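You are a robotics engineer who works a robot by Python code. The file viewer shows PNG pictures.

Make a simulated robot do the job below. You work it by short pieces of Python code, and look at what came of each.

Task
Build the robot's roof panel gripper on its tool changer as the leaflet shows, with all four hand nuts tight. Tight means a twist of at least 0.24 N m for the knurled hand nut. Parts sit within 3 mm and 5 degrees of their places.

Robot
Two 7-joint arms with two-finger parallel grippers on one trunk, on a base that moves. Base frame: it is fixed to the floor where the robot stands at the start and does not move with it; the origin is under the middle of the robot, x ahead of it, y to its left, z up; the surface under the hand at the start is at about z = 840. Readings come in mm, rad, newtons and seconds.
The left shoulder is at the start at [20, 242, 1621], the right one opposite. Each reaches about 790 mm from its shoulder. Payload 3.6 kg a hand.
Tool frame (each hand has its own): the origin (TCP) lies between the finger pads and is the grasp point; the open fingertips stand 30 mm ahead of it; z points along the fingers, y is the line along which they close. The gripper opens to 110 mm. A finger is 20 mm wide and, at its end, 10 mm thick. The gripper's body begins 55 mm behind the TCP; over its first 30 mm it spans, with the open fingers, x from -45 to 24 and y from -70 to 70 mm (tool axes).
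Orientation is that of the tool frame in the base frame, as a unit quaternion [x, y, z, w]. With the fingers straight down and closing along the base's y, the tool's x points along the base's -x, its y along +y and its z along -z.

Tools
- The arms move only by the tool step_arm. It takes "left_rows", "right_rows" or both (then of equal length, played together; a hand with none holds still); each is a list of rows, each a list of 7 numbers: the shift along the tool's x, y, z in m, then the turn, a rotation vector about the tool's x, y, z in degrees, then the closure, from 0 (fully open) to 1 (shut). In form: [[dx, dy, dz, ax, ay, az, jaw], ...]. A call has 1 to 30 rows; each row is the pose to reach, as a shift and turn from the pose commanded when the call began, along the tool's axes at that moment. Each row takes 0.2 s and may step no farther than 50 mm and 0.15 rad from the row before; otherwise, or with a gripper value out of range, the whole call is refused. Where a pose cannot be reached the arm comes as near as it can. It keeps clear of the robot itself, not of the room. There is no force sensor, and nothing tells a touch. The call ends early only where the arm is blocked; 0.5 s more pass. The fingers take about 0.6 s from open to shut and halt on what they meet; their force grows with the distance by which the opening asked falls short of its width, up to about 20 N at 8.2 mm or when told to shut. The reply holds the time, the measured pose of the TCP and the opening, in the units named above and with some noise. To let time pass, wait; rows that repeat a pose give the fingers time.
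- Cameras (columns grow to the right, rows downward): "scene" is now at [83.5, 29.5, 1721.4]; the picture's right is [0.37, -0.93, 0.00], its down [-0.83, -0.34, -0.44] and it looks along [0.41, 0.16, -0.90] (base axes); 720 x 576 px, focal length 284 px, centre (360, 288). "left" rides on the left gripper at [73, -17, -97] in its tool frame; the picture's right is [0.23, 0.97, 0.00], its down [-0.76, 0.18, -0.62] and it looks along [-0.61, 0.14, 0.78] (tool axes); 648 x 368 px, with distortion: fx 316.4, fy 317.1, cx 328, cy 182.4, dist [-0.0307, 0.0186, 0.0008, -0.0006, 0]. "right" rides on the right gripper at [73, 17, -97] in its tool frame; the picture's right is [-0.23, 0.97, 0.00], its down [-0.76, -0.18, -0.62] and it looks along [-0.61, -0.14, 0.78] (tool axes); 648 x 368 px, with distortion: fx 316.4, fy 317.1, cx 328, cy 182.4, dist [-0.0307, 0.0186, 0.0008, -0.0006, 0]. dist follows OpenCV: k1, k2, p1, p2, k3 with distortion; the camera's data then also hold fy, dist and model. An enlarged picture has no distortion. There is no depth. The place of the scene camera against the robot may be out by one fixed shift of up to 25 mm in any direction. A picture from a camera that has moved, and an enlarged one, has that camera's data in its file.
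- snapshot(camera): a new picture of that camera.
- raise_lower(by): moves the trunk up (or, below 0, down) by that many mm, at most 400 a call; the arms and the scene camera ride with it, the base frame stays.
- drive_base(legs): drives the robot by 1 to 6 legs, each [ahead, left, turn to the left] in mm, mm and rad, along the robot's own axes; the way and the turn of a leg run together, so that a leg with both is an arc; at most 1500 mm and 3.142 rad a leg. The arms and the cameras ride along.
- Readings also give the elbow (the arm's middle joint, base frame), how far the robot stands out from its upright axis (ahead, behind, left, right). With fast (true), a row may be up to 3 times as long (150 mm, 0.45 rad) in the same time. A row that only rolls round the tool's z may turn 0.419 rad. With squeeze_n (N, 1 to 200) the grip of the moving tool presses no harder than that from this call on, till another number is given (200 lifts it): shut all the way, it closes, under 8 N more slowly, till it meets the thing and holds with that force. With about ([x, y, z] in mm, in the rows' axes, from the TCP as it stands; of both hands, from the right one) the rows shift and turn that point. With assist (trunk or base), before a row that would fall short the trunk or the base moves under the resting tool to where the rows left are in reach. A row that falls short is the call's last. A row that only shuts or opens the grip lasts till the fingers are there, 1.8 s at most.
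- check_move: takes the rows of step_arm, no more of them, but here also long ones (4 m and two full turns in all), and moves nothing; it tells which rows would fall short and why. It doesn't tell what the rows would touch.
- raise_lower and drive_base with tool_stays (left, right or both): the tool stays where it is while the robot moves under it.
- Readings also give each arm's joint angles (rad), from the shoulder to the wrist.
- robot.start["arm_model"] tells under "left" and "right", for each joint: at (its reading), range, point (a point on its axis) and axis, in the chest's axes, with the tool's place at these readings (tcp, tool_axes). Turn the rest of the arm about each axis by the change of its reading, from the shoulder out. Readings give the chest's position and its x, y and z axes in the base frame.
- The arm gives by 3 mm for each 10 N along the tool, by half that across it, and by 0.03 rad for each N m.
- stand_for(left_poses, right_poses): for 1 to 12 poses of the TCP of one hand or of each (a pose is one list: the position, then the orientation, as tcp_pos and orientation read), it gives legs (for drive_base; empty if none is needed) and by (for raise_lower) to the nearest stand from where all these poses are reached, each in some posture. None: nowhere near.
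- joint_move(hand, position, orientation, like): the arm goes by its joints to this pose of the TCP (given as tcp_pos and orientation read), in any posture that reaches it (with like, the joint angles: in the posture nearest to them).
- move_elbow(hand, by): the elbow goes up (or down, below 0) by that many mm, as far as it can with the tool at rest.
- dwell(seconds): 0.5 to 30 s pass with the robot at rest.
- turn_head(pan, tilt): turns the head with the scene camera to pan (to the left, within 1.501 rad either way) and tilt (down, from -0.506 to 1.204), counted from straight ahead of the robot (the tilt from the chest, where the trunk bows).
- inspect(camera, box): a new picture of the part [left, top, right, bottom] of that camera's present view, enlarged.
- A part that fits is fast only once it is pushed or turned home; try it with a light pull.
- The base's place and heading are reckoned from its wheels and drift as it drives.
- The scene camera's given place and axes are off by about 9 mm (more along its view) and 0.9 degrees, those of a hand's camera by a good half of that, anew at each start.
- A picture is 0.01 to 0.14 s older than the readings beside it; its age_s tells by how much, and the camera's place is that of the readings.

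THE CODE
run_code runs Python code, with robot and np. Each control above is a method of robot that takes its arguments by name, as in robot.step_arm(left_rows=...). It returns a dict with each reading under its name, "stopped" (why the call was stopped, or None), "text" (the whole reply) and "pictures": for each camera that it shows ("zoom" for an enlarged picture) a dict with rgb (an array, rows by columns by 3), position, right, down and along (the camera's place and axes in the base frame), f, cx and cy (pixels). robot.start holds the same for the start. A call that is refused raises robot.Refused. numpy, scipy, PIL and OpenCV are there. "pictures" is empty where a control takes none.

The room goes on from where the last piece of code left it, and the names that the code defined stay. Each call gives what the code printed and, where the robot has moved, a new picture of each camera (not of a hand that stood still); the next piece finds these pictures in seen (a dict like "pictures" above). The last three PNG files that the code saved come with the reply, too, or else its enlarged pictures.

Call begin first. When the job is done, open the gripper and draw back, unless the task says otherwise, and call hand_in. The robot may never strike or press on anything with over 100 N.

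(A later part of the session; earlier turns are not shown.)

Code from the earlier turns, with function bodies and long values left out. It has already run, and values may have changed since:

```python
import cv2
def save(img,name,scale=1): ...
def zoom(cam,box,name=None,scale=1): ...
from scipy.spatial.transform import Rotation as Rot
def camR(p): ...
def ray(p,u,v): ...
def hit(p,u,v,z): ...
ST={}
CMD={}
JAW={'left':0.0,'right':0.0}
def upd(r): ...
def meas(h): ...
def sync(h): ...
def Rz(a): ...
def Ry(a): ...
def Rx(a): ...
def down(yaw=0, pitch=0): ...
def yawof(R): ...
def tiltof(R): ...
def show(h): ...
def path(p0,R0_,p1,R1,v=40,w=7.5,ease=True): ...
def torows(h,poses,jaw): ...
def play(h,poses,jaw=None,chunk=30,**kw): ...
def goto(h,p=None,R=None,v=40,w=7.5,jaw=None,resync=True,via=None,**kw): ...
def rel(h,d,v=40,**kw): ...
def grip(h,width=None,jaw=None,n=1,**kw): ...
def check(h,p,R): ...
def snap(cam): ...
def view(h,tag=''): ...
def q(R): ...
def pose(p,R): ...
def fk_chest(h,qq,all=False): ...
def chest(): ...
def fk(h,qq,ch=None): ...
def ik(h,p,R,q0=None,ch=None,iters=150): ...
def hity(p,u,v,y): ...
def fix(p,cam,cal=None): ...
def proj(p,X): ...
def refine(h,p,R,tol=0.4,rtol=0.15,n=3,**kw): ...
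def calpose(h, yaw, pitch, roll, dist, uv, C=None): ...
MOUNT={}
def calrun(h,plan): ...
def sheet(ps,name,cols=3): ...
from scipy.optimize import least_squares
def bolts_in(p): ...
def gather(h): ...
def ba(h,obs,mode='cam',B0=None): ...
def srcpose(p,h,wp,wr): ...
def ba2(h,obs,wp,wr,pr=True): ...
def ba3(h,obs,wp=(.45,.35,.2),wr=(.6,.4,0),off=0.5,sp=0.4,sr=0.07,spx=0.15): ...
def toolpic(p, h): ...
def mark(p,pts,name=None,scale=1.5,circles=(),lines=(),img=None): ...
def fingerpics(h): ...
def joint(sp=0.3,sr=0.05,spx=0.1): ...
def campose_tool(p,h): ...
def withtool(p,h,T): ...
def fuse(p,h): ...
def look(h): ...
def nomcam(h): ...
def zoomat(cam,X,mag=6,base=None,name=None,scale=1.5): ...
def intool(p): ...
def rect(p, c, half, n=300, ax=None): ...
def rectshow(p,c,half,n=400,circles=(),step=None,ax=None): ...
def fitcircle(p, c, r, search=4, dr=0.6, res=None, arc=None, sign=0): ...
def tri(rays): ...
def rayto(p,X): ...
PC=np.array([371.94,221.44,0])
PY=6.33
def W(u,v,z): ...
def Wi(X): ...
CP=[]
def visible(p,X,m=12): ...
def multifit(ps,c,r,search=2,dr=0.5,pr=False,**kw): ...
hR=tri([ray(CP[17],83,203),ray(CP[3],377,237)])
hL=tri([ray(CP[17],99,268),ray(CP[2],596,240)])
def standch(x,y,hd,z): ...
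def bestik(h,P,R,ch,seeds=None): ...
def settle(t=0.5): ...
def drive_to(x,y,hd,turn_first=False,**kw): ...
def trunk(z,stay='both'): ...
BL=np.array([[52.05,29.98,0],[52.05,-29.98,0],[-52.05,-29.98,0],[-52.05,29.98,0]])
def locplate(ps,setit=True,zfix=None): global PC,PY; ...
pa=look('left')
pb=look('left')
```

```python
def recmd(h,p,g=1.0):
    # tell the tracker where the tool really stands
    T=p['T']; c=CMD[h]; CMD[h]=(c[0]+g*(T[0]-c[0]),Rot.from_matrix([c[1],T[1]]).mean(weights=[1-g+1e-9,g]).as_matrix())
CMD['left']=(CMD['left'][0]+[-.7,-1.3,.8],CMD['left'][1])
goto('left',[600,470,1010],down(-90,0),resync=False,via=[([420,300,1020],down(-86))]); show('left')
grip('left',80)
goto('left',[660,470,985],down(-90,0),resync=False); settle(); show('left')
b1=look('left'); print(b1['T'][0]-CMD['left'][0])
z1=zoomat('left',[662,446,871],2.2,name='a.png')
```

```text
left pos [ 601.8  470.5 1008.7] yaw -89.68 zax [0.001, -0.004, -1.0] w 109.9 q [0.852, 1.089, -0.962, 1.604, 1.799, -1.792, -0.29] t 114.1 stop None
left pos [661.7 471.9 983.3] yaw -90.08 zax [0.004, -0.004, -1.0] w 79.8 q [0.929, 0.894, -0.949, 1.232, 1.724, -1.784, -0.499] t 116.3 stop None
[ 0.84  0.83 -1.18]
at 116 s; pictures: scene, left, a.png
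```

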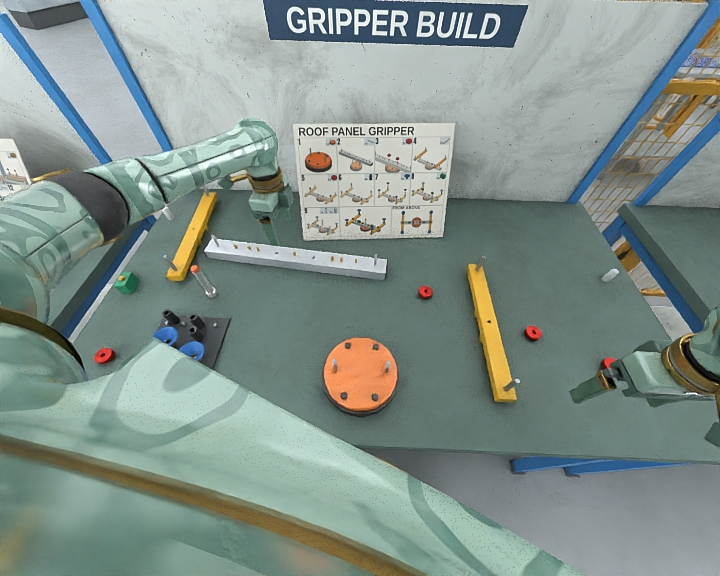

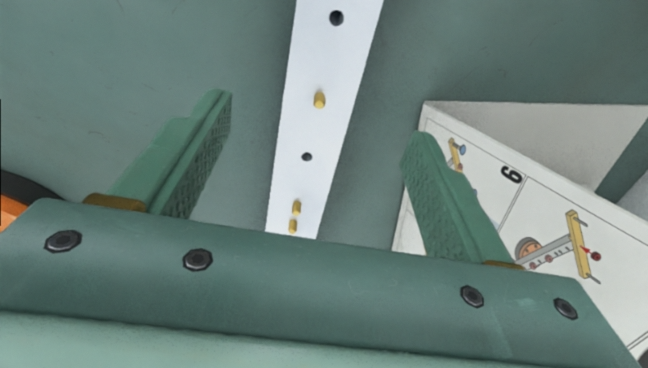

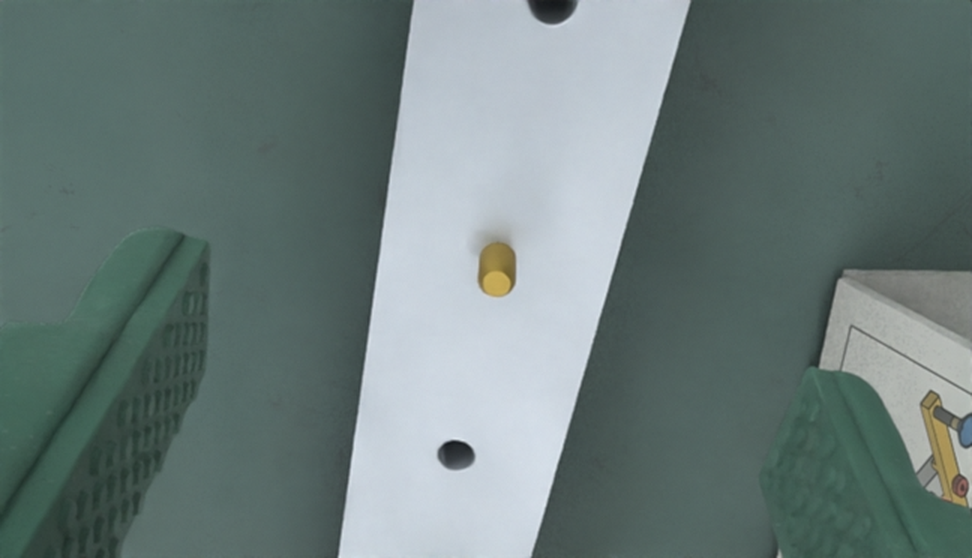

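```python
def twoholes(pA,pB,A,B,r=4.5,sep=104.,search=4):
    A=np.array(A,float);B=np.array(B,float)
    for it in range(2):
        a,ra,_=fitcircle(pA,A,r,search,1.0,sign=1); b,rb,_=fitcircle(pB,B,r,search,1.0,sign=1)
        o=pA['position']; k=sep/np.linalg.norm(a-b); A=o+(a-o)*k; B=o+(b-o)*k; search=1.5
    print('holes',A,B,'r',ra,rb); return A,B
zA=zoomat('left',[661,499,871],6); zB=zoomat('left',[661,395,871],6)
A,B=twoholes(zA,zB,[661,499,871],[661,395,871])
M=(A+B)/2; print(M,np.degrees(np.arctan2(*(B-A)[[1,0]])))
e1=hit(z1,412/1.5,0,M[2]);e2=hit(z1,690/1.5,0,M[2]);e3=hit(z1,339/1.5,557/1.5,M[2]);e4=hit(z1,533/1.5,557/1.5,M[2]); print(e1,e2,e3,e4)
print('peg top',[hit(z1,496/1.5,283/1.5,M[2]+k) for k in(12,14,16,18)])
print('leaflet corner',hit(b1,424,101,840))
sheet([rectshow(zA,A,10,300,[(A,4.5)]),rectshow(zB,B,10,300,[(B,4.5)]),rectshow(z1,M,30,300)],'a.png')
```

```text
holes [662.07 501.78 870.09] [663.   397.78 870.09] r 4.540189125295508 4.513396375098503
[662.54 449.78 870.09] -89.4884861554943
[636.82 495.73 870.09] [686.97 507.07 870.09] [638.59 358.94 870.09] [688.89 370.17 870.09]
peg top [array([662.46, 449.82, 882.09]), array([662.31, 450.73, 884.09]), array([662.16, 451.65, 886.09]), array([662.  , 452.56, 888.09])]
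leaflet corner [748.51 452.54 840.  ]
at 116 s; pictures: a.png
```

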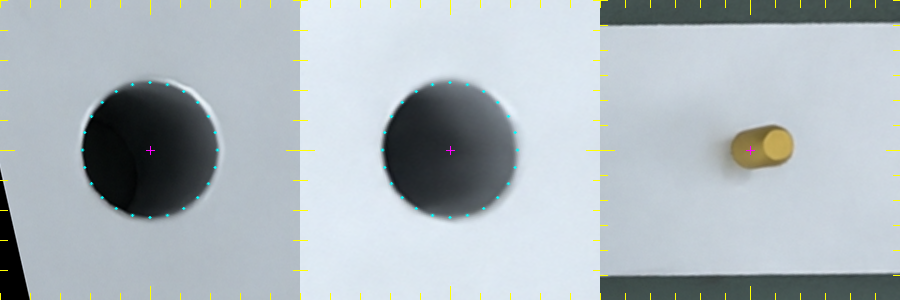

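```python
recmd('left',z1,0.7)
BM=M.copy(); Rb=down(-89.5)
goto('left',[BM[0],BM[1],930],Rb,resync=False,v=25)
goto('left',[BM[0],BM[1],876],Rb,resync=False,v=15); settle(); show('left')
g=look('left'); print(g['T'][0])
gt=intool(g); zt=g['T'][0][2]-870.1
print(fitcircle(g,A,4.5,4,.5,sign=1),g['T'][1].T@(fitcircle(g,A,4.5,4,.5,sign=1)[0]-g['T'][0]))
```

```text
left pos [663.6 448.7 876.6] yaw -89.19 zax [-0.003, 0.006, -1.0] w 79.8 q [0.852, 0.67, -0.967, 0.888, 1.51, -1.51, -0.705] t 119.5 stop None
[663.24 449.05 876.66]
(array([662.7 , 501.22, 870.09]), np.float64(4.477777777777778), 15.269150415421548) [52.14  0.2   6.87]
at 119 s; pictures: scene, left
```

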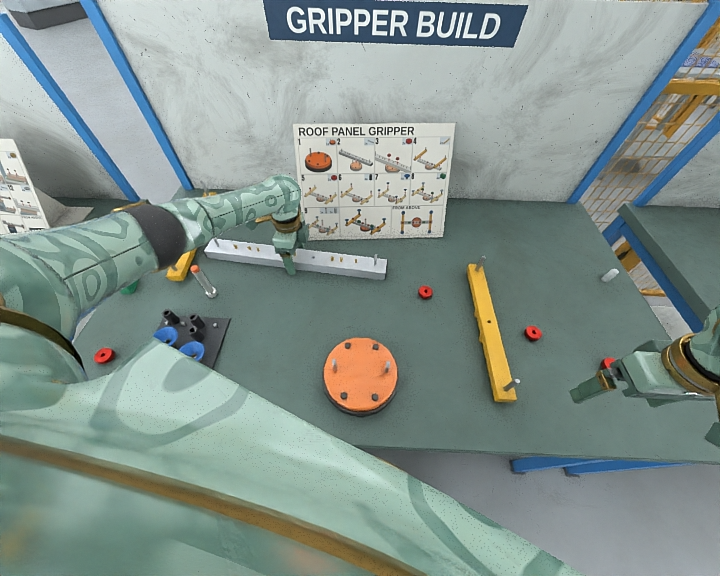

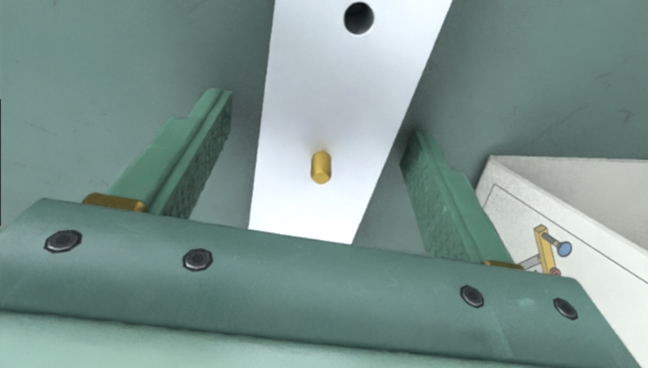

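```python
grip('left',56); grip('left',jaw=1.0); show('left')
g0=look('left')
rel('left',[0,0,20],v=8); settle(); show('left')
g1=look('left')
for gg in(g0,g1):
    t=intool(gg); print(fitcircle(t,[52,0,6.8],4.5,3,.5,sign=1), fitcircle(t,[0,0,-5.2],3,3,.5))
z=zoom('scene',[190,215,410,305],'a.png',1.5)
```

```text
left pos [662.3 448.7 876. ] yaw -89.19 zax [-0.003, 0.006, -1.0] w 50.1 q [0.852, 0.672, -0.967, 0.89, 1.508, -1.51, -0.705] t 121.0 stop None
left pos [663.7 449.8 894.3] yaw -89.19 zax [-0.006, 0.006, -1.0] w 50.1 q [0.855, 0.716, -0.962, 0.983, 1.539, -1.571, -0.641] t 122.6 stop None
(array([52.02,  0.28,  6.8 ]), np.float64(4.483333333333333), 13.229744281655675) (array([-0.82,  0.17, -5.2 ]), np.float64(2.816666666666667), 5.804990517099167)
(array([52.03,  0.25,  6.8 ]), np.float64(4.5), 13.713891086557457) (array([-0.83,  0.25, -5.2 ]), np.float64(2.7666666666666666), 5.920995600558069)
at 123 s; pictures: scene, left, a.png
```

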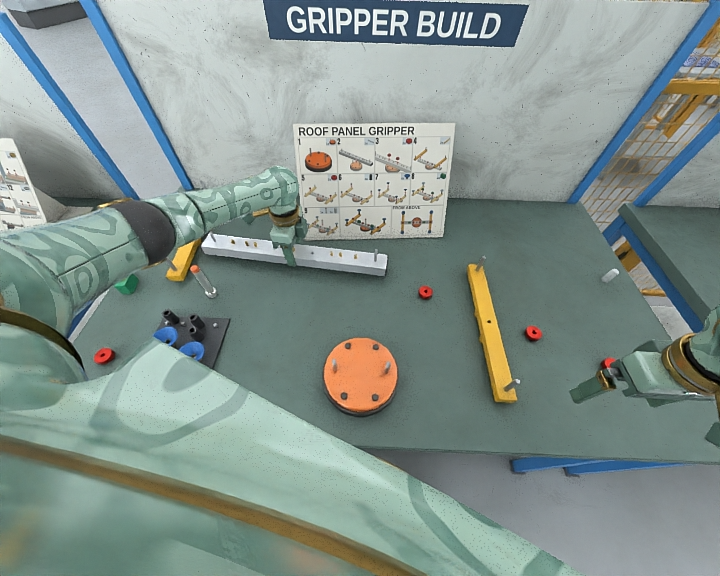

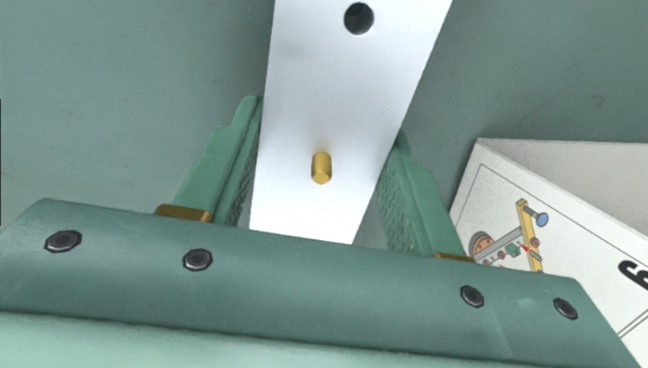

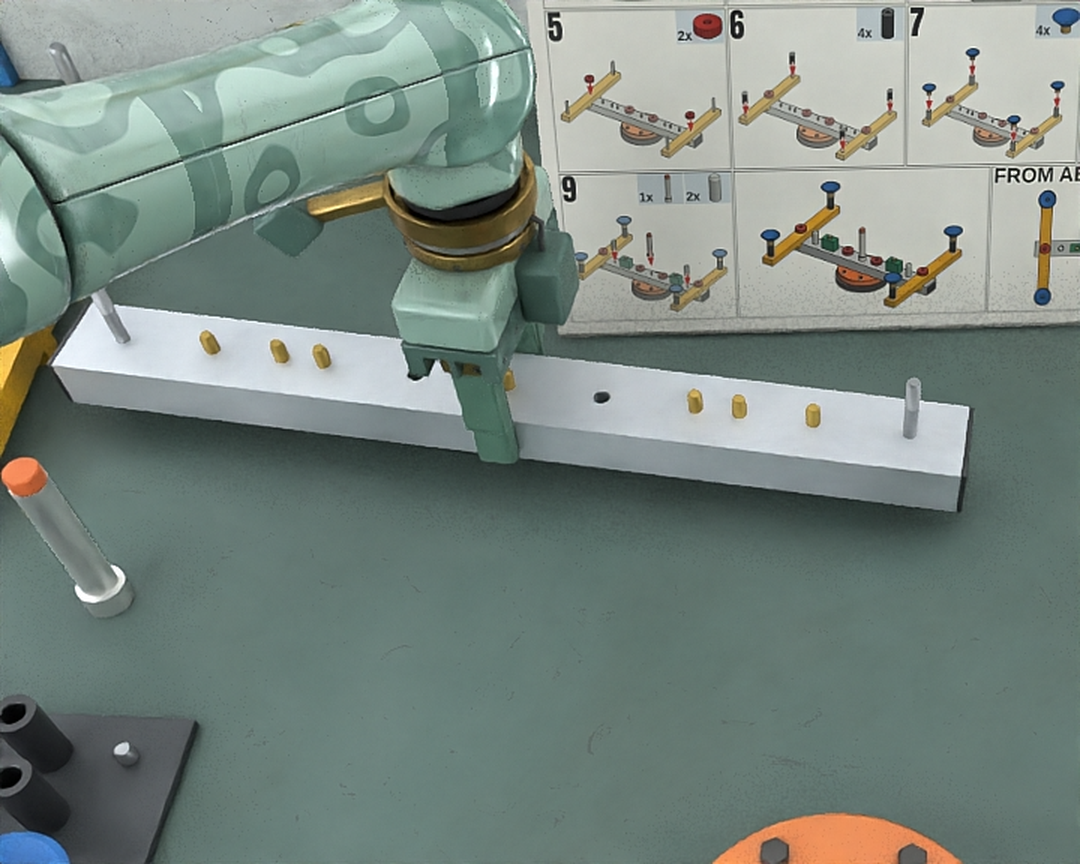

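```python
goto('left',[660,450,1000],Rb,resync=False,v=18)
Rp=down(PY-90)
goto('left',[PC[0],PC[1],995],Rp,resync=False,v=22); settle(); show('left')
g=look('left'); x=locplate([g],setit=False); print('tool',g['T'][0],yawof(g['T'][1]),g['T'][1][:,2]*1000)
t=intool(g); print(fitcircle(t,[52,0,5.7],4.5,3,.5,sign=1), fitcircle(t,[0,0,-6.3],3,3,.5))
```

```text
left pos [372.5 221.2 994.8] yaw -83.68 zax [-0.004, 0.001, -1.0] w 50.1 q [0.918, 0.6, -1.379, 2.201, 1.709, -2.121, 1.065] t 128.9 stop None
plate [370.62 222.78 882.7    6.46] n 0 rms 0.0
tool [372.61 221.42 994.8 ] -83.62848598828553 [  -3.86    0.76 -999.99]
(array([52.3 ,  0.05,  5.7 ]), np.float64(4.466666666666667), 11.652628663281762) (array([ 0.07,  0.17, -6.3 ]), np.float64(2.7333333333333334), 6.03665100194001)
at 129 s; pictures: scene, left
```

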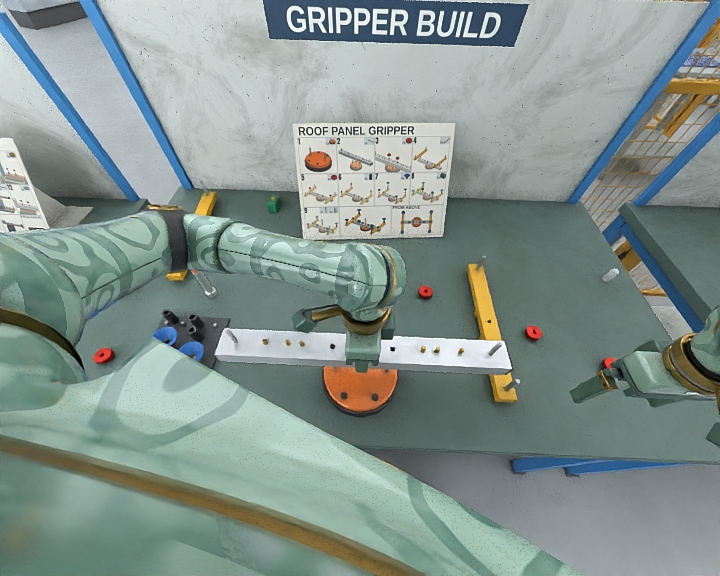

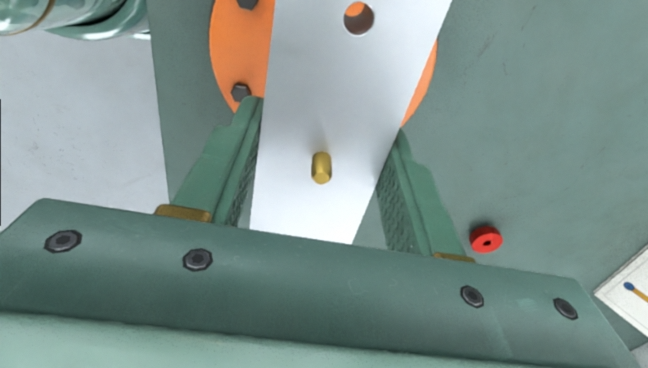

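```python
def nudge(h,dp,dR=None,v=15):
    pc,Rc=CMD[h]; return goto(h,pc+np.array(dp,float),Rc if dR is None else dR@Rc,resync=False,v=v)
def aimat(h,camP,X,yaw_up=None,uv=None):
    # tool pose putting the camera at camP with X in the free part of the picture, tool y level
    uv=uv or (328,95); Rm,tm=MOUNT[h]
    d=np.array(X,float)-camP; d/=np.linalg.norm(d)
    dt=Rm@np.array([(uv[0]-328)/316.4,(uv[1]-182.4)/317.1,1]); dt/=np.linalg.norm(dt)
    def f(x): return down(x[0],x[1])@dt-d
    s=least_squares(f,[np.degrees(np.arctan2(d[1],d[0])),np.degrees(np.arccos(-d[2]))-20]); R=down(*s.x)
    return camP-R@tm,R,s.x
tgt=W(0,-0.2,970.5)
nudge('left',tgt-g['T'][0],Rot.from_matrix(Rp@g['T'][1].T).as_matrix()); settle(); show('left')
g=look('left'); print('tool',g['T'][0],Wi(g['T'][0]),yawof(g['T'][1]),g['T'][1][:,2]*1000)
P,R,yp=aimat('right',W(-150,-190,1000),W(0,-20,925)); print(P,yp,check('right',P,R))
sheet([rectshow(g,W(u,v,882.7),12,300) for u,v in[(-52.05,29.98),(-52.05,-29.98),(52.05,29.98)]],'a.png')
```

```text
left pos [369.  221.4 970.1] yaw -83.19 zax [0.003, -0.003, -1.0] w 50.1 q [0.852, 0.597, -1.386, 2.168, 1.602, -2.077, 1.018] t 130.4 stop None
tool [369.04 222.01 970.65] [ -1.65  -0.58 970.65] -83.16512128475834 [   3.01   -2.35 -999.99]
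[317.64 113.95 991.65] [60.35 49.09] every row is in reach
at 130 s; pictures: scene, left, a.png
```

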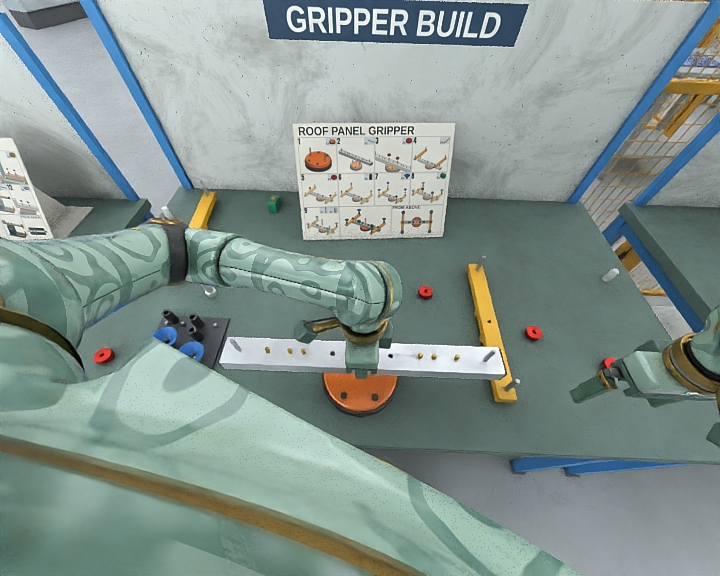

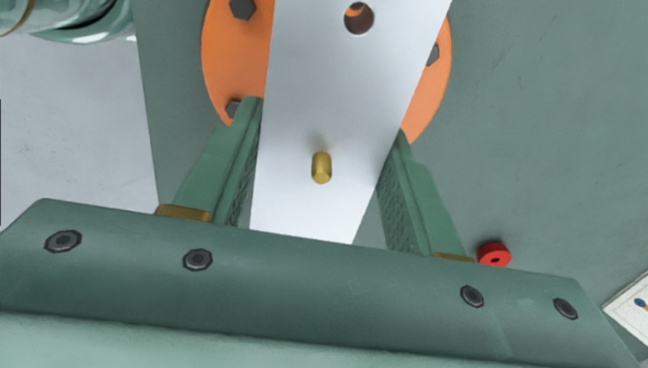

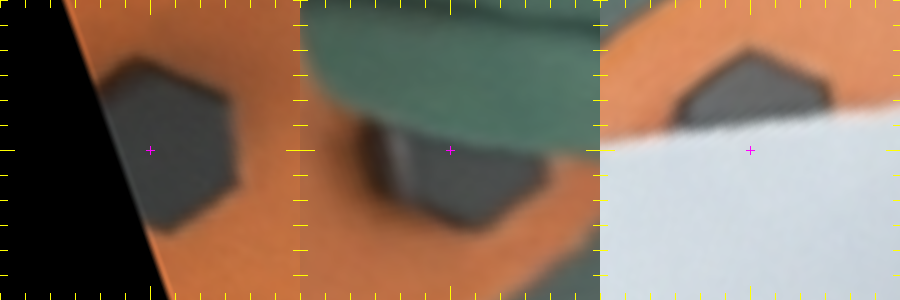

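```python
def rimpts(p,c,z,r0=75,win=5):
    pts=[]; rr=np.arange(r0-win,r0+win,0.1); im=p['rgb'].astype(np.float32); f=im[...,0]-im[...,2]
    for a in np.radians(np.arange(0,360,2.)):
        X=np.c_[c[0]+rr*np.cos(a),c[1]+rr*np.sin(a),z+0*rr]; uv=proj(p,X)-.5
        if uv.min()<2 or uv[:,0].max()>im.shape[1]-3 or uv[:,1].max()>im.shape[0]-3: continue
        v=cv2.remap(f,uv[None,:,0].astype(np.float32),uv[None,:,1].astype(np.float32),cv2.INTER_LINEAR)[0]
        if v[:15].min()<70 or v[-15:].max()>15: continue
        k=np.nonzero(v>(np.median(v[:30])+np.median(v[-15:]))/2)[0].max(); 
        if np.dot(X[k,:2]-c[:2],X[k,:2]-p['position'][:2])<600: continue
        pts.append(X[k])
    return np.array(pts)
def rimfit(p,c,z=878,r=None):
    pts=rimpts(p,c,z)
    s=least_squares(lambda x:np.r_[np.linalg.norm(pts[:,:2]-x[:2],axis=1)-x[2],0 if r is None else 30*(x[2]-r)],[c[0],c[1],75],loss='soft_l1',f_scale=.15)
    return s.x,len(pts),np.median(np.abs(s.fun))
for z in(876,878,880):
    print(z,[np.round(rimfit(CP[i],np.array([371.94,221.44]),z)[0]-[371.94,221.44,0],2).tolist() for i in(0,4,5,6,8,16)])
for z in(876,878,880): print(rimfit(g,PC,z))
sheet([rectshow(CP[i],np.array([371.94,221.44,0])+Rz(6.33)@[u,v,882.7],12,300) for i in(5,) for u,v in[(-52.05,29.98),(-52.05,-29.98),(52.05,29.98)]],'a.png')
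```

```text
876 [[1.0, -0.17, 75.96], [0.73, -0.8, 76.07], [0.08, -0.88, 75.93], [0.5, -0.57, 76.02], [-0.09, -1.96, 76.18], [-0.05, 0.98, 75.92]]
878 [[0.35, 0.07, 75.37], [0.3, -0.12, 75.42], [0.18, -0.1, 75.33], [0.24, -0.08, 75.43], [0.07, -0.95, 75.38], [0.11, 0.3, 75.34]]
880 [[-0.37, 0.32, 74.76], [-0.19, 0.67, 74.75], [0.28, 0.76, 74.72], [-0.05, 0.45, 74.85], [0.19, 0.2, 74.45], [0.31, -0.54, 74.73]]
(array([371.31, 221.92,  75.83]), 54, np.float64(0.06276613998970504))
(array([371.08, 222.61,  75.04]), 58, np.float64(0.06319780712215106))
(array([370.82, 223.31,  74.26]), 60, np.float64(0.049273326783492166))
at 130 s; pictures: a.png
```

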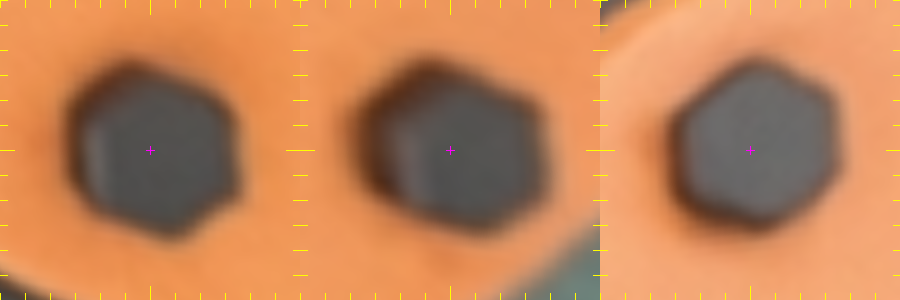

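```python
def beamerr():
    g=look('left'); x,n,res=rimfit(g,PC,878.3); c=np.array([x[0]-.15,x[1],0])
    Tp,TR=g['T']; b=Tp+TR@np.array([0.25,0.1,35.6])
    e=c-b; e[2]=0; ey=PY-90-yawof(TR)
    print('plate',x,'beam bottom',b,'err uv',Rz(-PY)@e,'yaw err %.2f'%ey,'tilt',TR[:2,2]*1000)
    return e,ey,g
e,ey,g=beamerr()
for i in range(4):
    if np.linalg.norm(e)<0.4 and abs(ey)<0.25: break
    nudge('left',0.6*e,Rz(0.6*ey)); settle(); e,ey,g=beamerr()
```

```text
plate [371.02 222.73  74.93] beam bottom [369.22 222.19 935.05] err uv [1.7  0.36 0.  ] yaw err -0.37 tilt [ 3.01 -2.35]
plate [371.6  222.44  75.16] beam bottom [370.41 221.87 936.24] err uv [1.1  0.45 0.  ] yaw err 0.11 tilt [ 1.71 -1.33]
plate [371.62 222.77  74.83] beam bottom [372.06 223.16 934.94] err uv [-0.63 -0.32  0.  ] yaw err 0.11 tilt [ 0.27 -2.84]
plate [371.01 223.1   74.86] beam bottom [370.9  222.58 934.9 ] err uv [0.02 0.52 0.  ] yaw err 0.12 tilt [ 0.12 -2.43]
plate [370.89 221.94  74.97] beam bottom [370.76 221.98 935.35] err uv [-0.02 -0.04  0.  ] yaw err -0.37 tilt [ 0.23 -0.48]
at 134 s; pictures: scene
```

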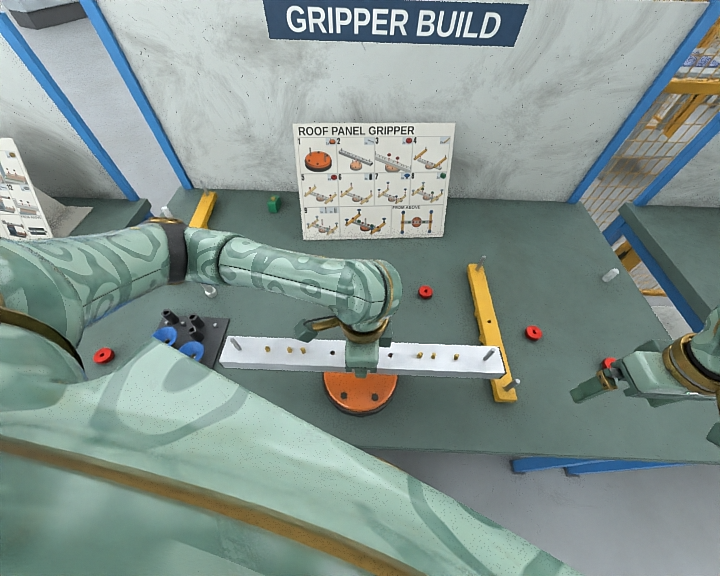

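```python
rel('left',[0,0,-10],v=2.5); settle(); e,ey,g=beamerr(); show('left'); print(CMD['left'][0])
t=intool(g); print(fitcircle(t,[52,0,5.7],4.5,3,.5,sign=1), fitcircle(t,[0,0,-6.3],3,3,.5))
z=zoomat('left',g['T'][0]+g['T'][1]@[52,0,8],6,name='a.png',scale=1)
```

```text
plate [370.92 222.    74.98] beam bottom [370.9  222.25 925.66] err uv [-0.15 -0.23  0.  ] yaw err -0.46 tilt [ 2.01 -0.89]
left pos [371.1 222.1 960.9] yaw -83.03 zax [0.001, -0.001, -1.0] w 50.1 q [0.831, 0.599, -1.386, 2.145, 1.567, -2.051, 0.981] t 136.4 stop None
[369.89 224.69 960.7 ]
(array([52.27,  0.08,  5.7 ]), np.float64(4.433333333333334), 14.08935390708377) (array([ 0.07,  0.15, -6.3 ]), np.float64(2.7333333333333334), 5.9655407973555965)
at 136 s; pictures: scene, left, a.png
```

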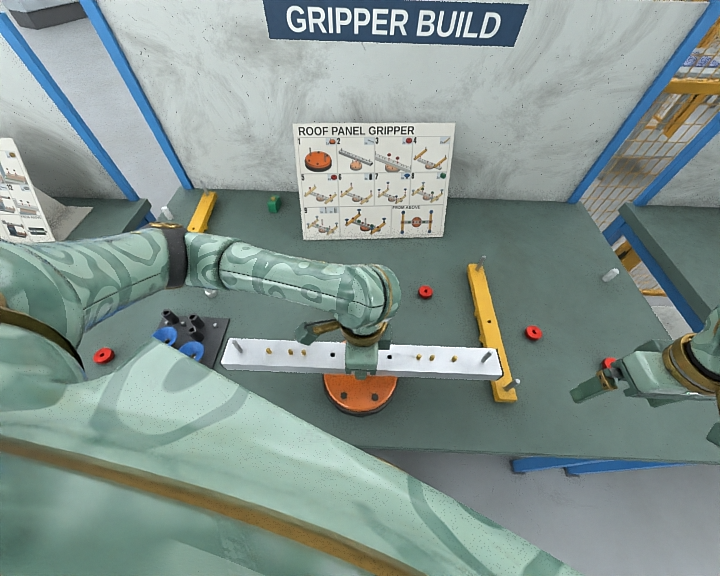

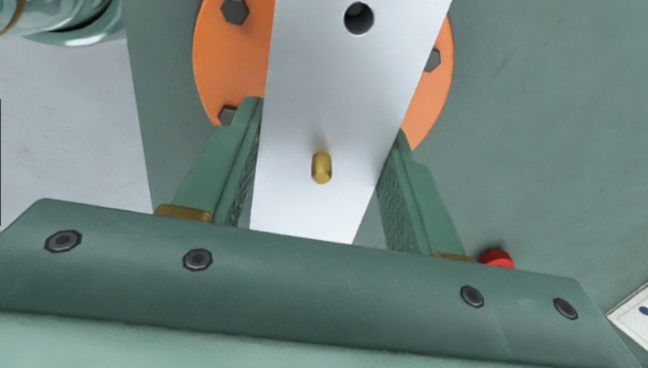

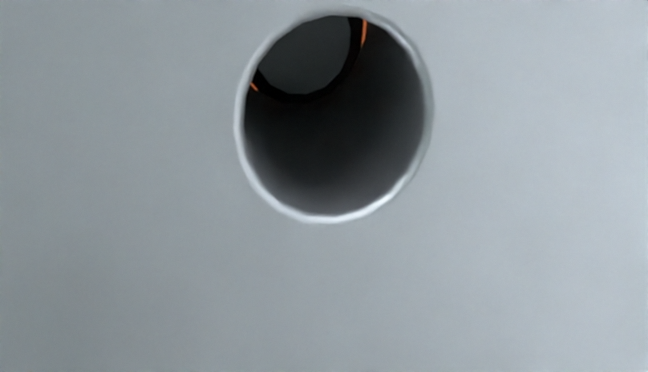

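```python
def slipchk():
    g=look('left'); t=intool(g); print('T',g['T'][0],'cmd',CMD['left'][0],'peg',fitcircle(t,[0,0,-6.3],3,4,.5)[0]); return g
rel('left',[0,0,-25],v=4); settle(); g=slipchk()
if abs(g['T'][0][2]-CMD['left'][0][2])<2:
    rel('left',[0,0,-18],v=3); settle(); g=slipchk()
    rel('left',[0,0,-5],v=1.5); settle(); g=slipchk()
```

```text
T [370.1  223.14 935.81] cmd [369.89 224.69 935.7 ] peg [ 0.07  0.13 -6.3 ]
T [370.23 222.99 918.7 ] cmd [369.89 224.69 917.7 ] peg [ 0.11  0.11 -6.3 ]
T [370.34 222.06 915.58] cmd [369.89 224.69 912.7 ] peg [ 0.04  0.16 -6.3 ]
at 143 s; pictures: scene, left
```

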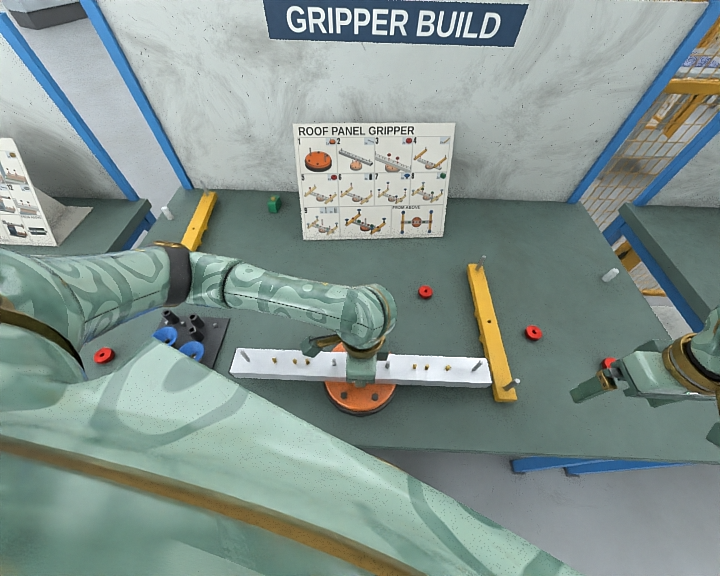

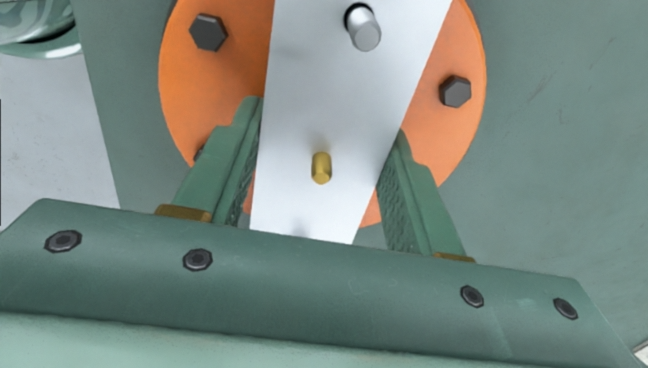

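```python
rel('left',[0,0,2],v=2); grip('left',75); rel('left',[0,0,70],v=20)
grip('left',110)
BV=[]
for P,yw in[(W(0,10,1010),-84),(W(0,150,1020),-84),(W(0,240,1020),-84),(W(10,200,1020),-20),(W(0,-120,1020),-84)]:
    ok=goto('left',P,down(yw),resync=False); settle(); BV.append(look('left')); show('left')
    if not ok: break
sheet(BV,'a.png',2)
```

```text
left pos [ 370.3  230.1 1010.7] yaw -83.51 zax [0.0, 0.0, -1.0] w 110.3 q [0.955, 0.632, -1.386, 2.253, 1.754, -2.133, 1.1] t 147.3 stop None
left pos [ 357.3  344.7 1018.8] yaw -83.51 zax [-0.001, -0.001, -1.0] w 110.3 q [0.826, 1.072, -1.302, 2.513, 1.644, -1.957, 0.857] t 149.0 stop None
left pos [ 359.   352.5 1017.1] yaw -83.67 zax [-0.009, 0.005, -1.0] w 110.3 q [0.819, 1.096, -1.295, 2.512, 1.642, -1.939, 0.826] t 150.0 stop None
left pos [ 373.5  312.1 1017.5] yaw -19.81 zax [-0.008, 0.003, -1.0] w 110.3 q [0.909, 0.942, -1.34, 2.416, 1.707, -2.002, 2.021] t 152.9 stop None
left pos [ 400.7   -7.8 1015.1] yaw -83.67 zax [-0.012, 0.005, -1.0] w 110.3 q [1.049, -0.134, -1.297, 1.335, 1.693, -2.161, 0.922] t 156.0 stop None
at 156 s; pictures: scene, left, a.png
```

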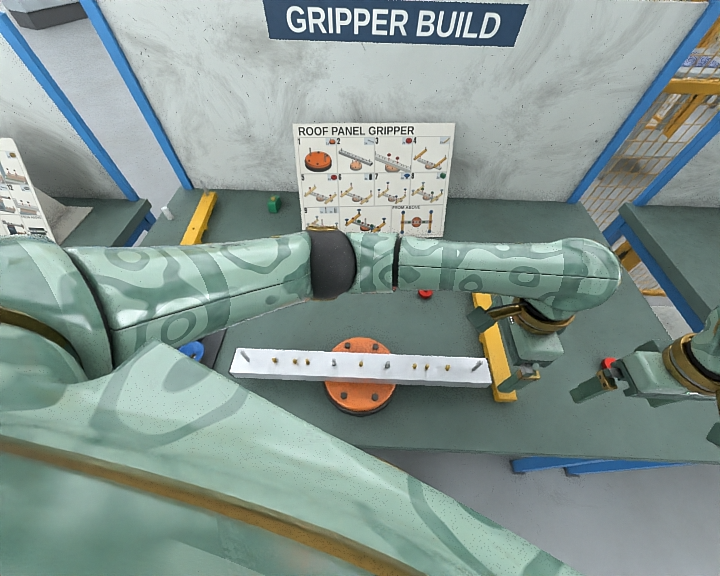

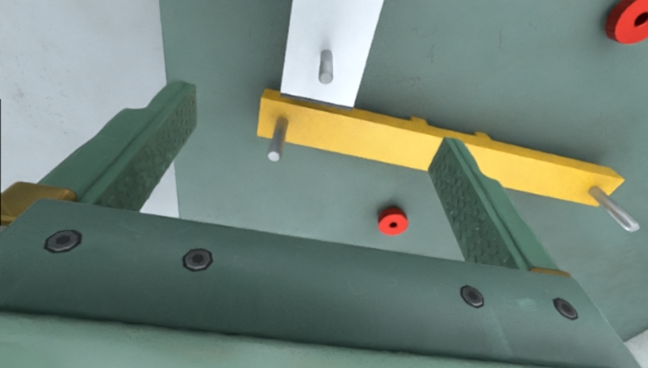

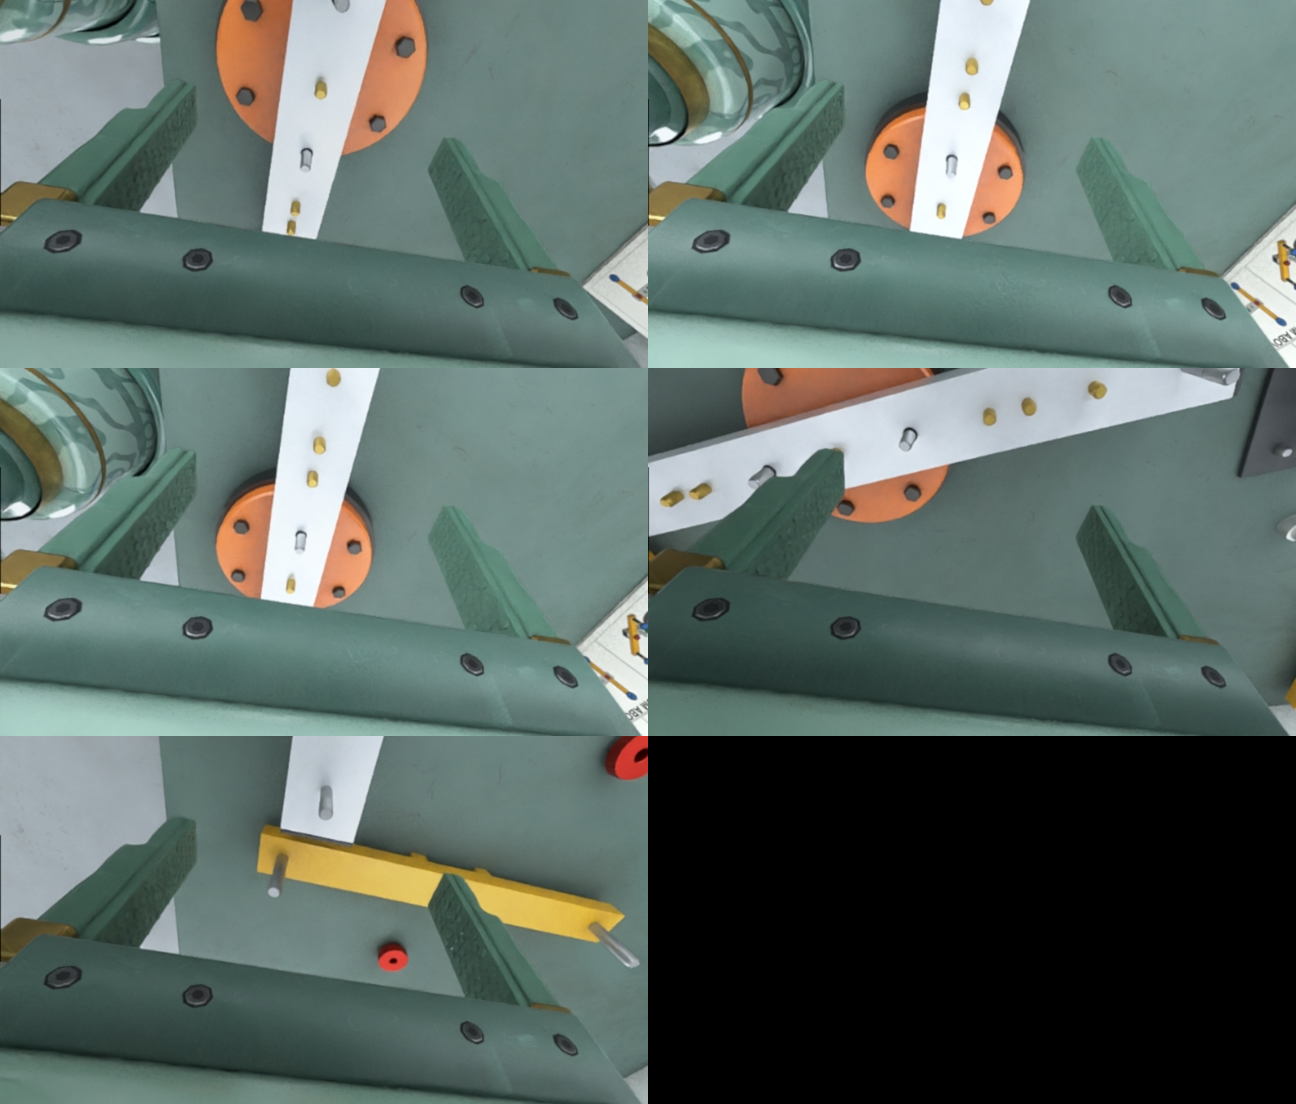

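```python
LAST={}
def extra(r):
    keys=('t:','left_','right_','trunk travel','robot x','stands out','chest ','head pan')
    return [l for l in r['text'].split('\n') if not l.startswith(keys)]
def play(h,poses,jaw=None,chunk=30,tol=9,**kw):
    if jaw is None: jaw=JAW[h]
    i=0
    while i<len(poses):
        seg=[]
        for P in poses[i:i+chunk]:
            if Rot.from_matrix(CMD[h][1].T@P[1]).magnitude()>3.0: break
            seg.append(P)
        jw=jaw[i:i+len(seg)] if isinstance(jaw,(list,np.ndarray)) else jaw
        r=upd(robot.step_arm(**{h+'_rows':torows(h,seg,jw)},**kw)); LAST['r']=r
        JAW[h]=jw[-1] if isinstance(jw,(list,np.ndarray)) else jw
        CMD[h]=(seg[-1][0].copy(),seg[-1][1].copy())
        ex=extra(r); pm,Rm=meas(h); e=np.linalg.norm(pm-CMD[h][0]); ea=np.degrees(Rot.from_matrix(Rm.T@CMD[h][1]).magnitude())
        if ex: print('NOTE',ex)
        if r['stopped'] or e>tol or ea>4 or any('reach' in l or 'short' in l for l in ex):
            print('STOPPED',r['stopped'],'off by',round(e,1),round(ea,1)); sync(h)
            raise RuntimeError('move did not end as planned')
        i+=len(seg)
    return True
def reach(h,targets):
    p0,Rc=CMD[h]; poses=[]
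    for p,R in targets: poses+=path(p0,Rc,np.array(p,float),R,v=80,w=20,ease=False); p0,Rc=np.array(p,float),R
    return robot.check_move(**{h+'_rows':torows(h,poses[:30],JAW[h])})['text']
sync('left')
locplate(BV[:4],setit=False)
for nm,p,uv,z in[('c',BV[0],(321,92),922),('p1',BV[3],(341,49),922),('p2',BV[3],(381,39),922),('p3',BV[3],(450,22),922),('p1',BV[2],(312,114),922),('p2',BV[2],(319,79),922),('p3',BV[2],(333,10),922),('m1',BV[0],(295,210),922)]:
    print(nm,Wi(hit(p,*uv,z)))
X,e=tri([ray(BV[4],326,78)]+[ray(BV[4],326,78)]) if 0 else (None,None)
for z in(945,950,955): print(z,Wi(hit(BV[4],326,78,z)),Wi(hit(BV[3],578,8,z)))
print('base',Wi(hit(BV[4],326,56,910)),'end',Wi(hit(BV[4],317,99,910)))
for nm,(u,v) in dict(nut1=(640,20),nut2=(393,222)).items(): print(nm,hit(BV[4],u,v,850))
```

```text
plate [371.18 222.56 882.3    6.44] n 5 rms 0.588293185782859
c [ -0.13   1.64 922.  ]
p1 [ -2.6  103.88 922.  ]
p2 [ -2.74 127.56 922.  ]
p3 [ -2.91 166.67 922.  ]
p1 [ -0.46 105.85 922.  ]
p2 [ -0.73 130.   922.  ]
p3 [ -1.08 169.34 922.  ]
m1 [  0.15 -99.95 922.  ]
945 [   1.91 -221.75  945.  ] [ -1.27 220.47 945.  ]
950 [   1.58 -219.99  950.  ] [ -2.84 217.17 950.  ]
955 [   1.25 -218.24  955.  ] [ -4.41 213.86 955.  ]
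base [   1.21 -220.46  910.  ] end [   1.4  -249.48  910.  ]
nut1 [616.75  91.25 850.  ]
nut2 [ 536.58 -164.27  850.  ]
at 156 s; pictures: none, as the robot has not moved
```

```python
goto('left',[520,407,1030],down(-50),resync=False,via=[([450,200,1030],down(-70))])
drive_to(72,190,0.11)
trunk(1310)
upd(robot.turn_head(pan=0.0,tilt=0.95))
show('left');show('right')
print(reach('right',[([590,85,960],down(20)),([617,91,876],down(20))]))
```

```text
NOTE ["left joints allow a turn about the tool's z of: [3.84, -2.094]"]
drive None [73.2, 187.7, 0.101] [87.7, 189.4, 1335.4]
trunk None [92.8, 190.5, 1311.7]
left pos [ 415.4  555.8 1029.6] yaw -27.66 zax [0.006, 0.001, -1.0] w 110.3 q [0.824, 1.148, -0.916, 2.058, 1.899, -1.974, 0.86] t 164.8 stop None
right pos [ 494.7  -56.9 1010. ] yaw 29.07 zax [-0.004, -0.001, -1.0] w 109.6 q [0.904, 1.005, -1.04, 1.998, 1.85, -1.988, 1.131] t 164.8 stop None
every row is in reach
at 165 s; pictures: scene, right, left
```

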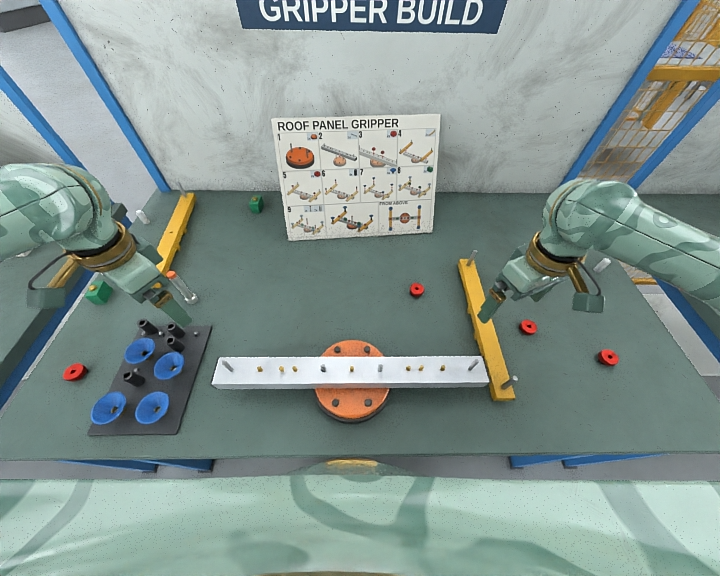

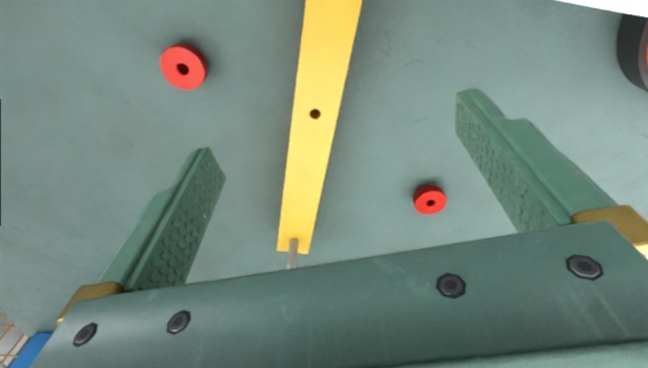

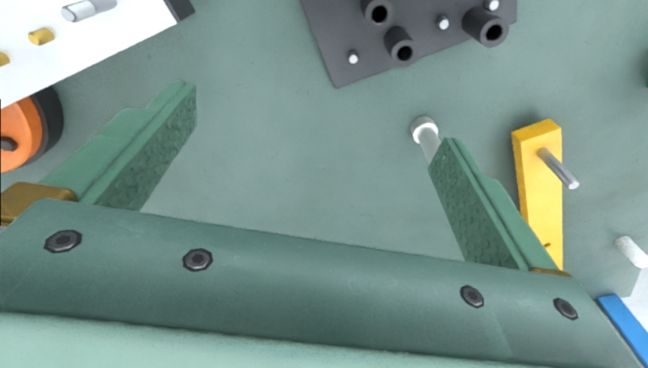

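```python
def extra(r):
    keys=('t:','left_','right_','trunk travel','robot x','stands out','chest ','head pan','left joints allow','right joints allow')
    return [l for l in r['text'].split('\n') if not l.startswith(keys)]
N1=np.array([616.7,91.2,855])
n0=look('right')
goto('right',[600,85,940],down(20),resync=False,via=[([580,70,1005],down(22))]); grip('right',60); settle(); show('right')
n1=zoomat('right',N1,4)
print(n1['T'][0]-CMD['right'][0])
sheet([rectshow(n0,N1,30,400),rectshow(n1,N1,30,400)],'a.png'); save(n1['rgb'],'b.png',1.5)
```

```text
right pos [599.2  85.5 939.2] yaw 20.04 zax [-0.001, -0.006, -1.0] w 60.2 q [1.012, 0.4, -1.127, 1.3, 1.597, -1.911, 1.138] t 168.2 stop None
[-1.63  0.32 -0.8 ]
at 168 s; pictures: scene, right, a.png, b.png
```

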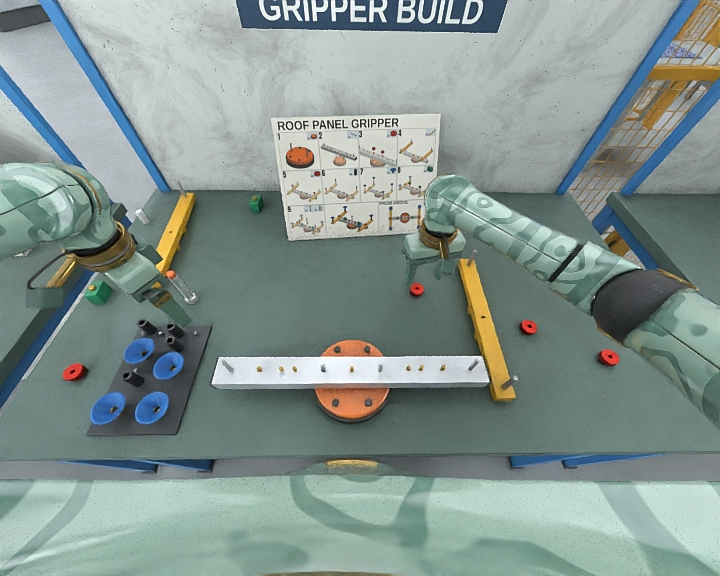

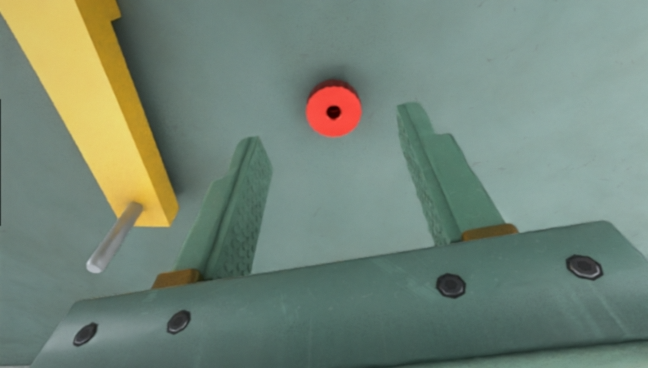

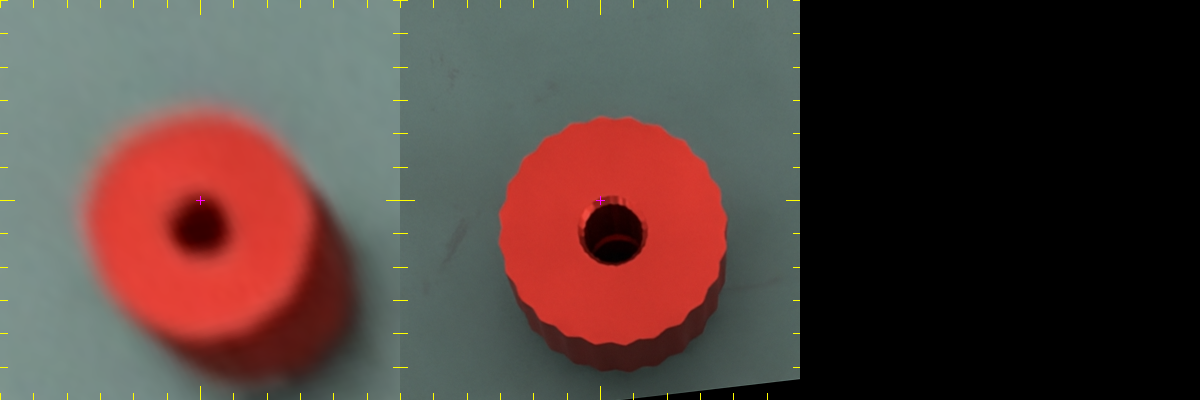

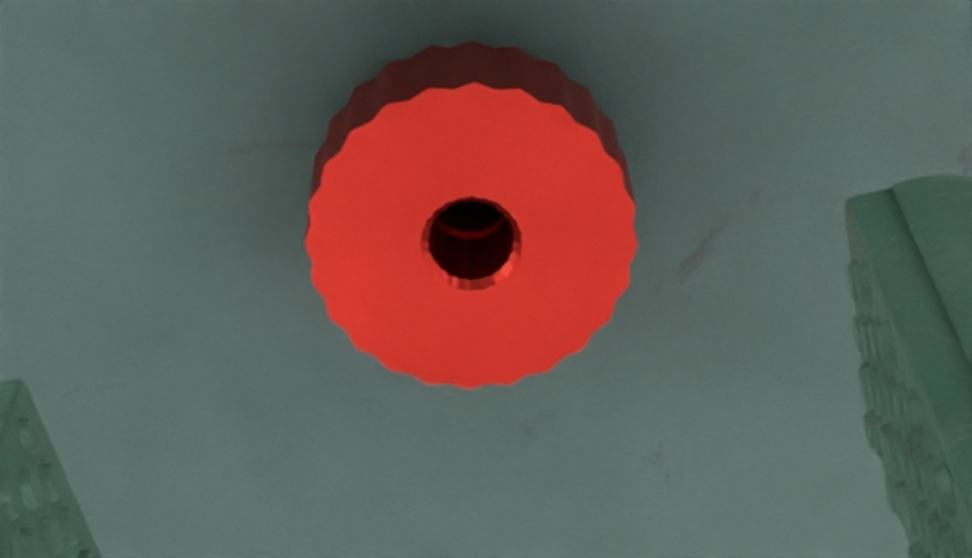

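```python
def redmask(p):
    im=p['rgb'].astype(np.float32); return (im[...,0]-im[...,1])/(im[...,0]+im[...,1]+10)
a,ra,_=fitcircle(n0,N1+[-4,0,0],16.8,4,.5,arc=(-100,60)); b,rb,_=fitcircle(n1,N1+[-4.5,-2,0],16.8,3,.5); print(a,ra,b,rb)
print(tri([rayto(n0,a),rayto(n1,b)]))
for hgt in(13,14,15,16,17):
    t,rt,_=fitcircle(n1,hit(n1,*proj(n1,b),840+hgt),16.8,1,.5)
    bt,rbt,_=fitcircle(n1,[t[0],t[1],840],rt,1.5,0,arc=(140,230)); print(hgt,t,rt,bt-t)
```

```text
[612.4   91.81 855.  ] 17.272888888888886 [612.07  89.26 855.  ] 16.99377777777778
(array([609.78,  89.08, 858.96]), array([0.34, 0.34]))
13 [613.05  89.42 853.  ] 17.152 [  0.63   0.15 -13.  ]
14 [612.56  89.34 854.  ] 17.064 [  1.04   0.24 -14.  ]
15 [612.07  89.26 855.  ] 16.976 [  1.42   0.3  -15.  ]
16 [611.55  89.16 856.  ] 16.888 [  1.8    0.59 -16.  ]
17 [611.09  89.11 857.  ] 16.8 [  1.79  -0.85 -17.  ]
at 168 s; pictures: none, as the robot has not moved
```

```python
recmd('right',n1,.6)
goto('right',[611.5,89.2,895],down(20),resync=False,v=20); settle()
n2=zoomat('right',b,3); c,rc,_=fitcircle(n2,b,17,3,.6); print(c,rc,n2['T'][0],CMD['right'][0])
print(tri([rayto(n2,c),rayto(n1,b)]))
zs=zoom('scene',[357,242,477,338],'a.png',1)
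```

```text
[610.92  89.23 855.  ] 16.901777777777777 [611.03  89.12 893.26] [611.5  89.2 895. ]
(array([620.88,  90.68, 837.02]), array([0.02, 0.02]))
at 170 s; pictures: scene, right, a.png
```

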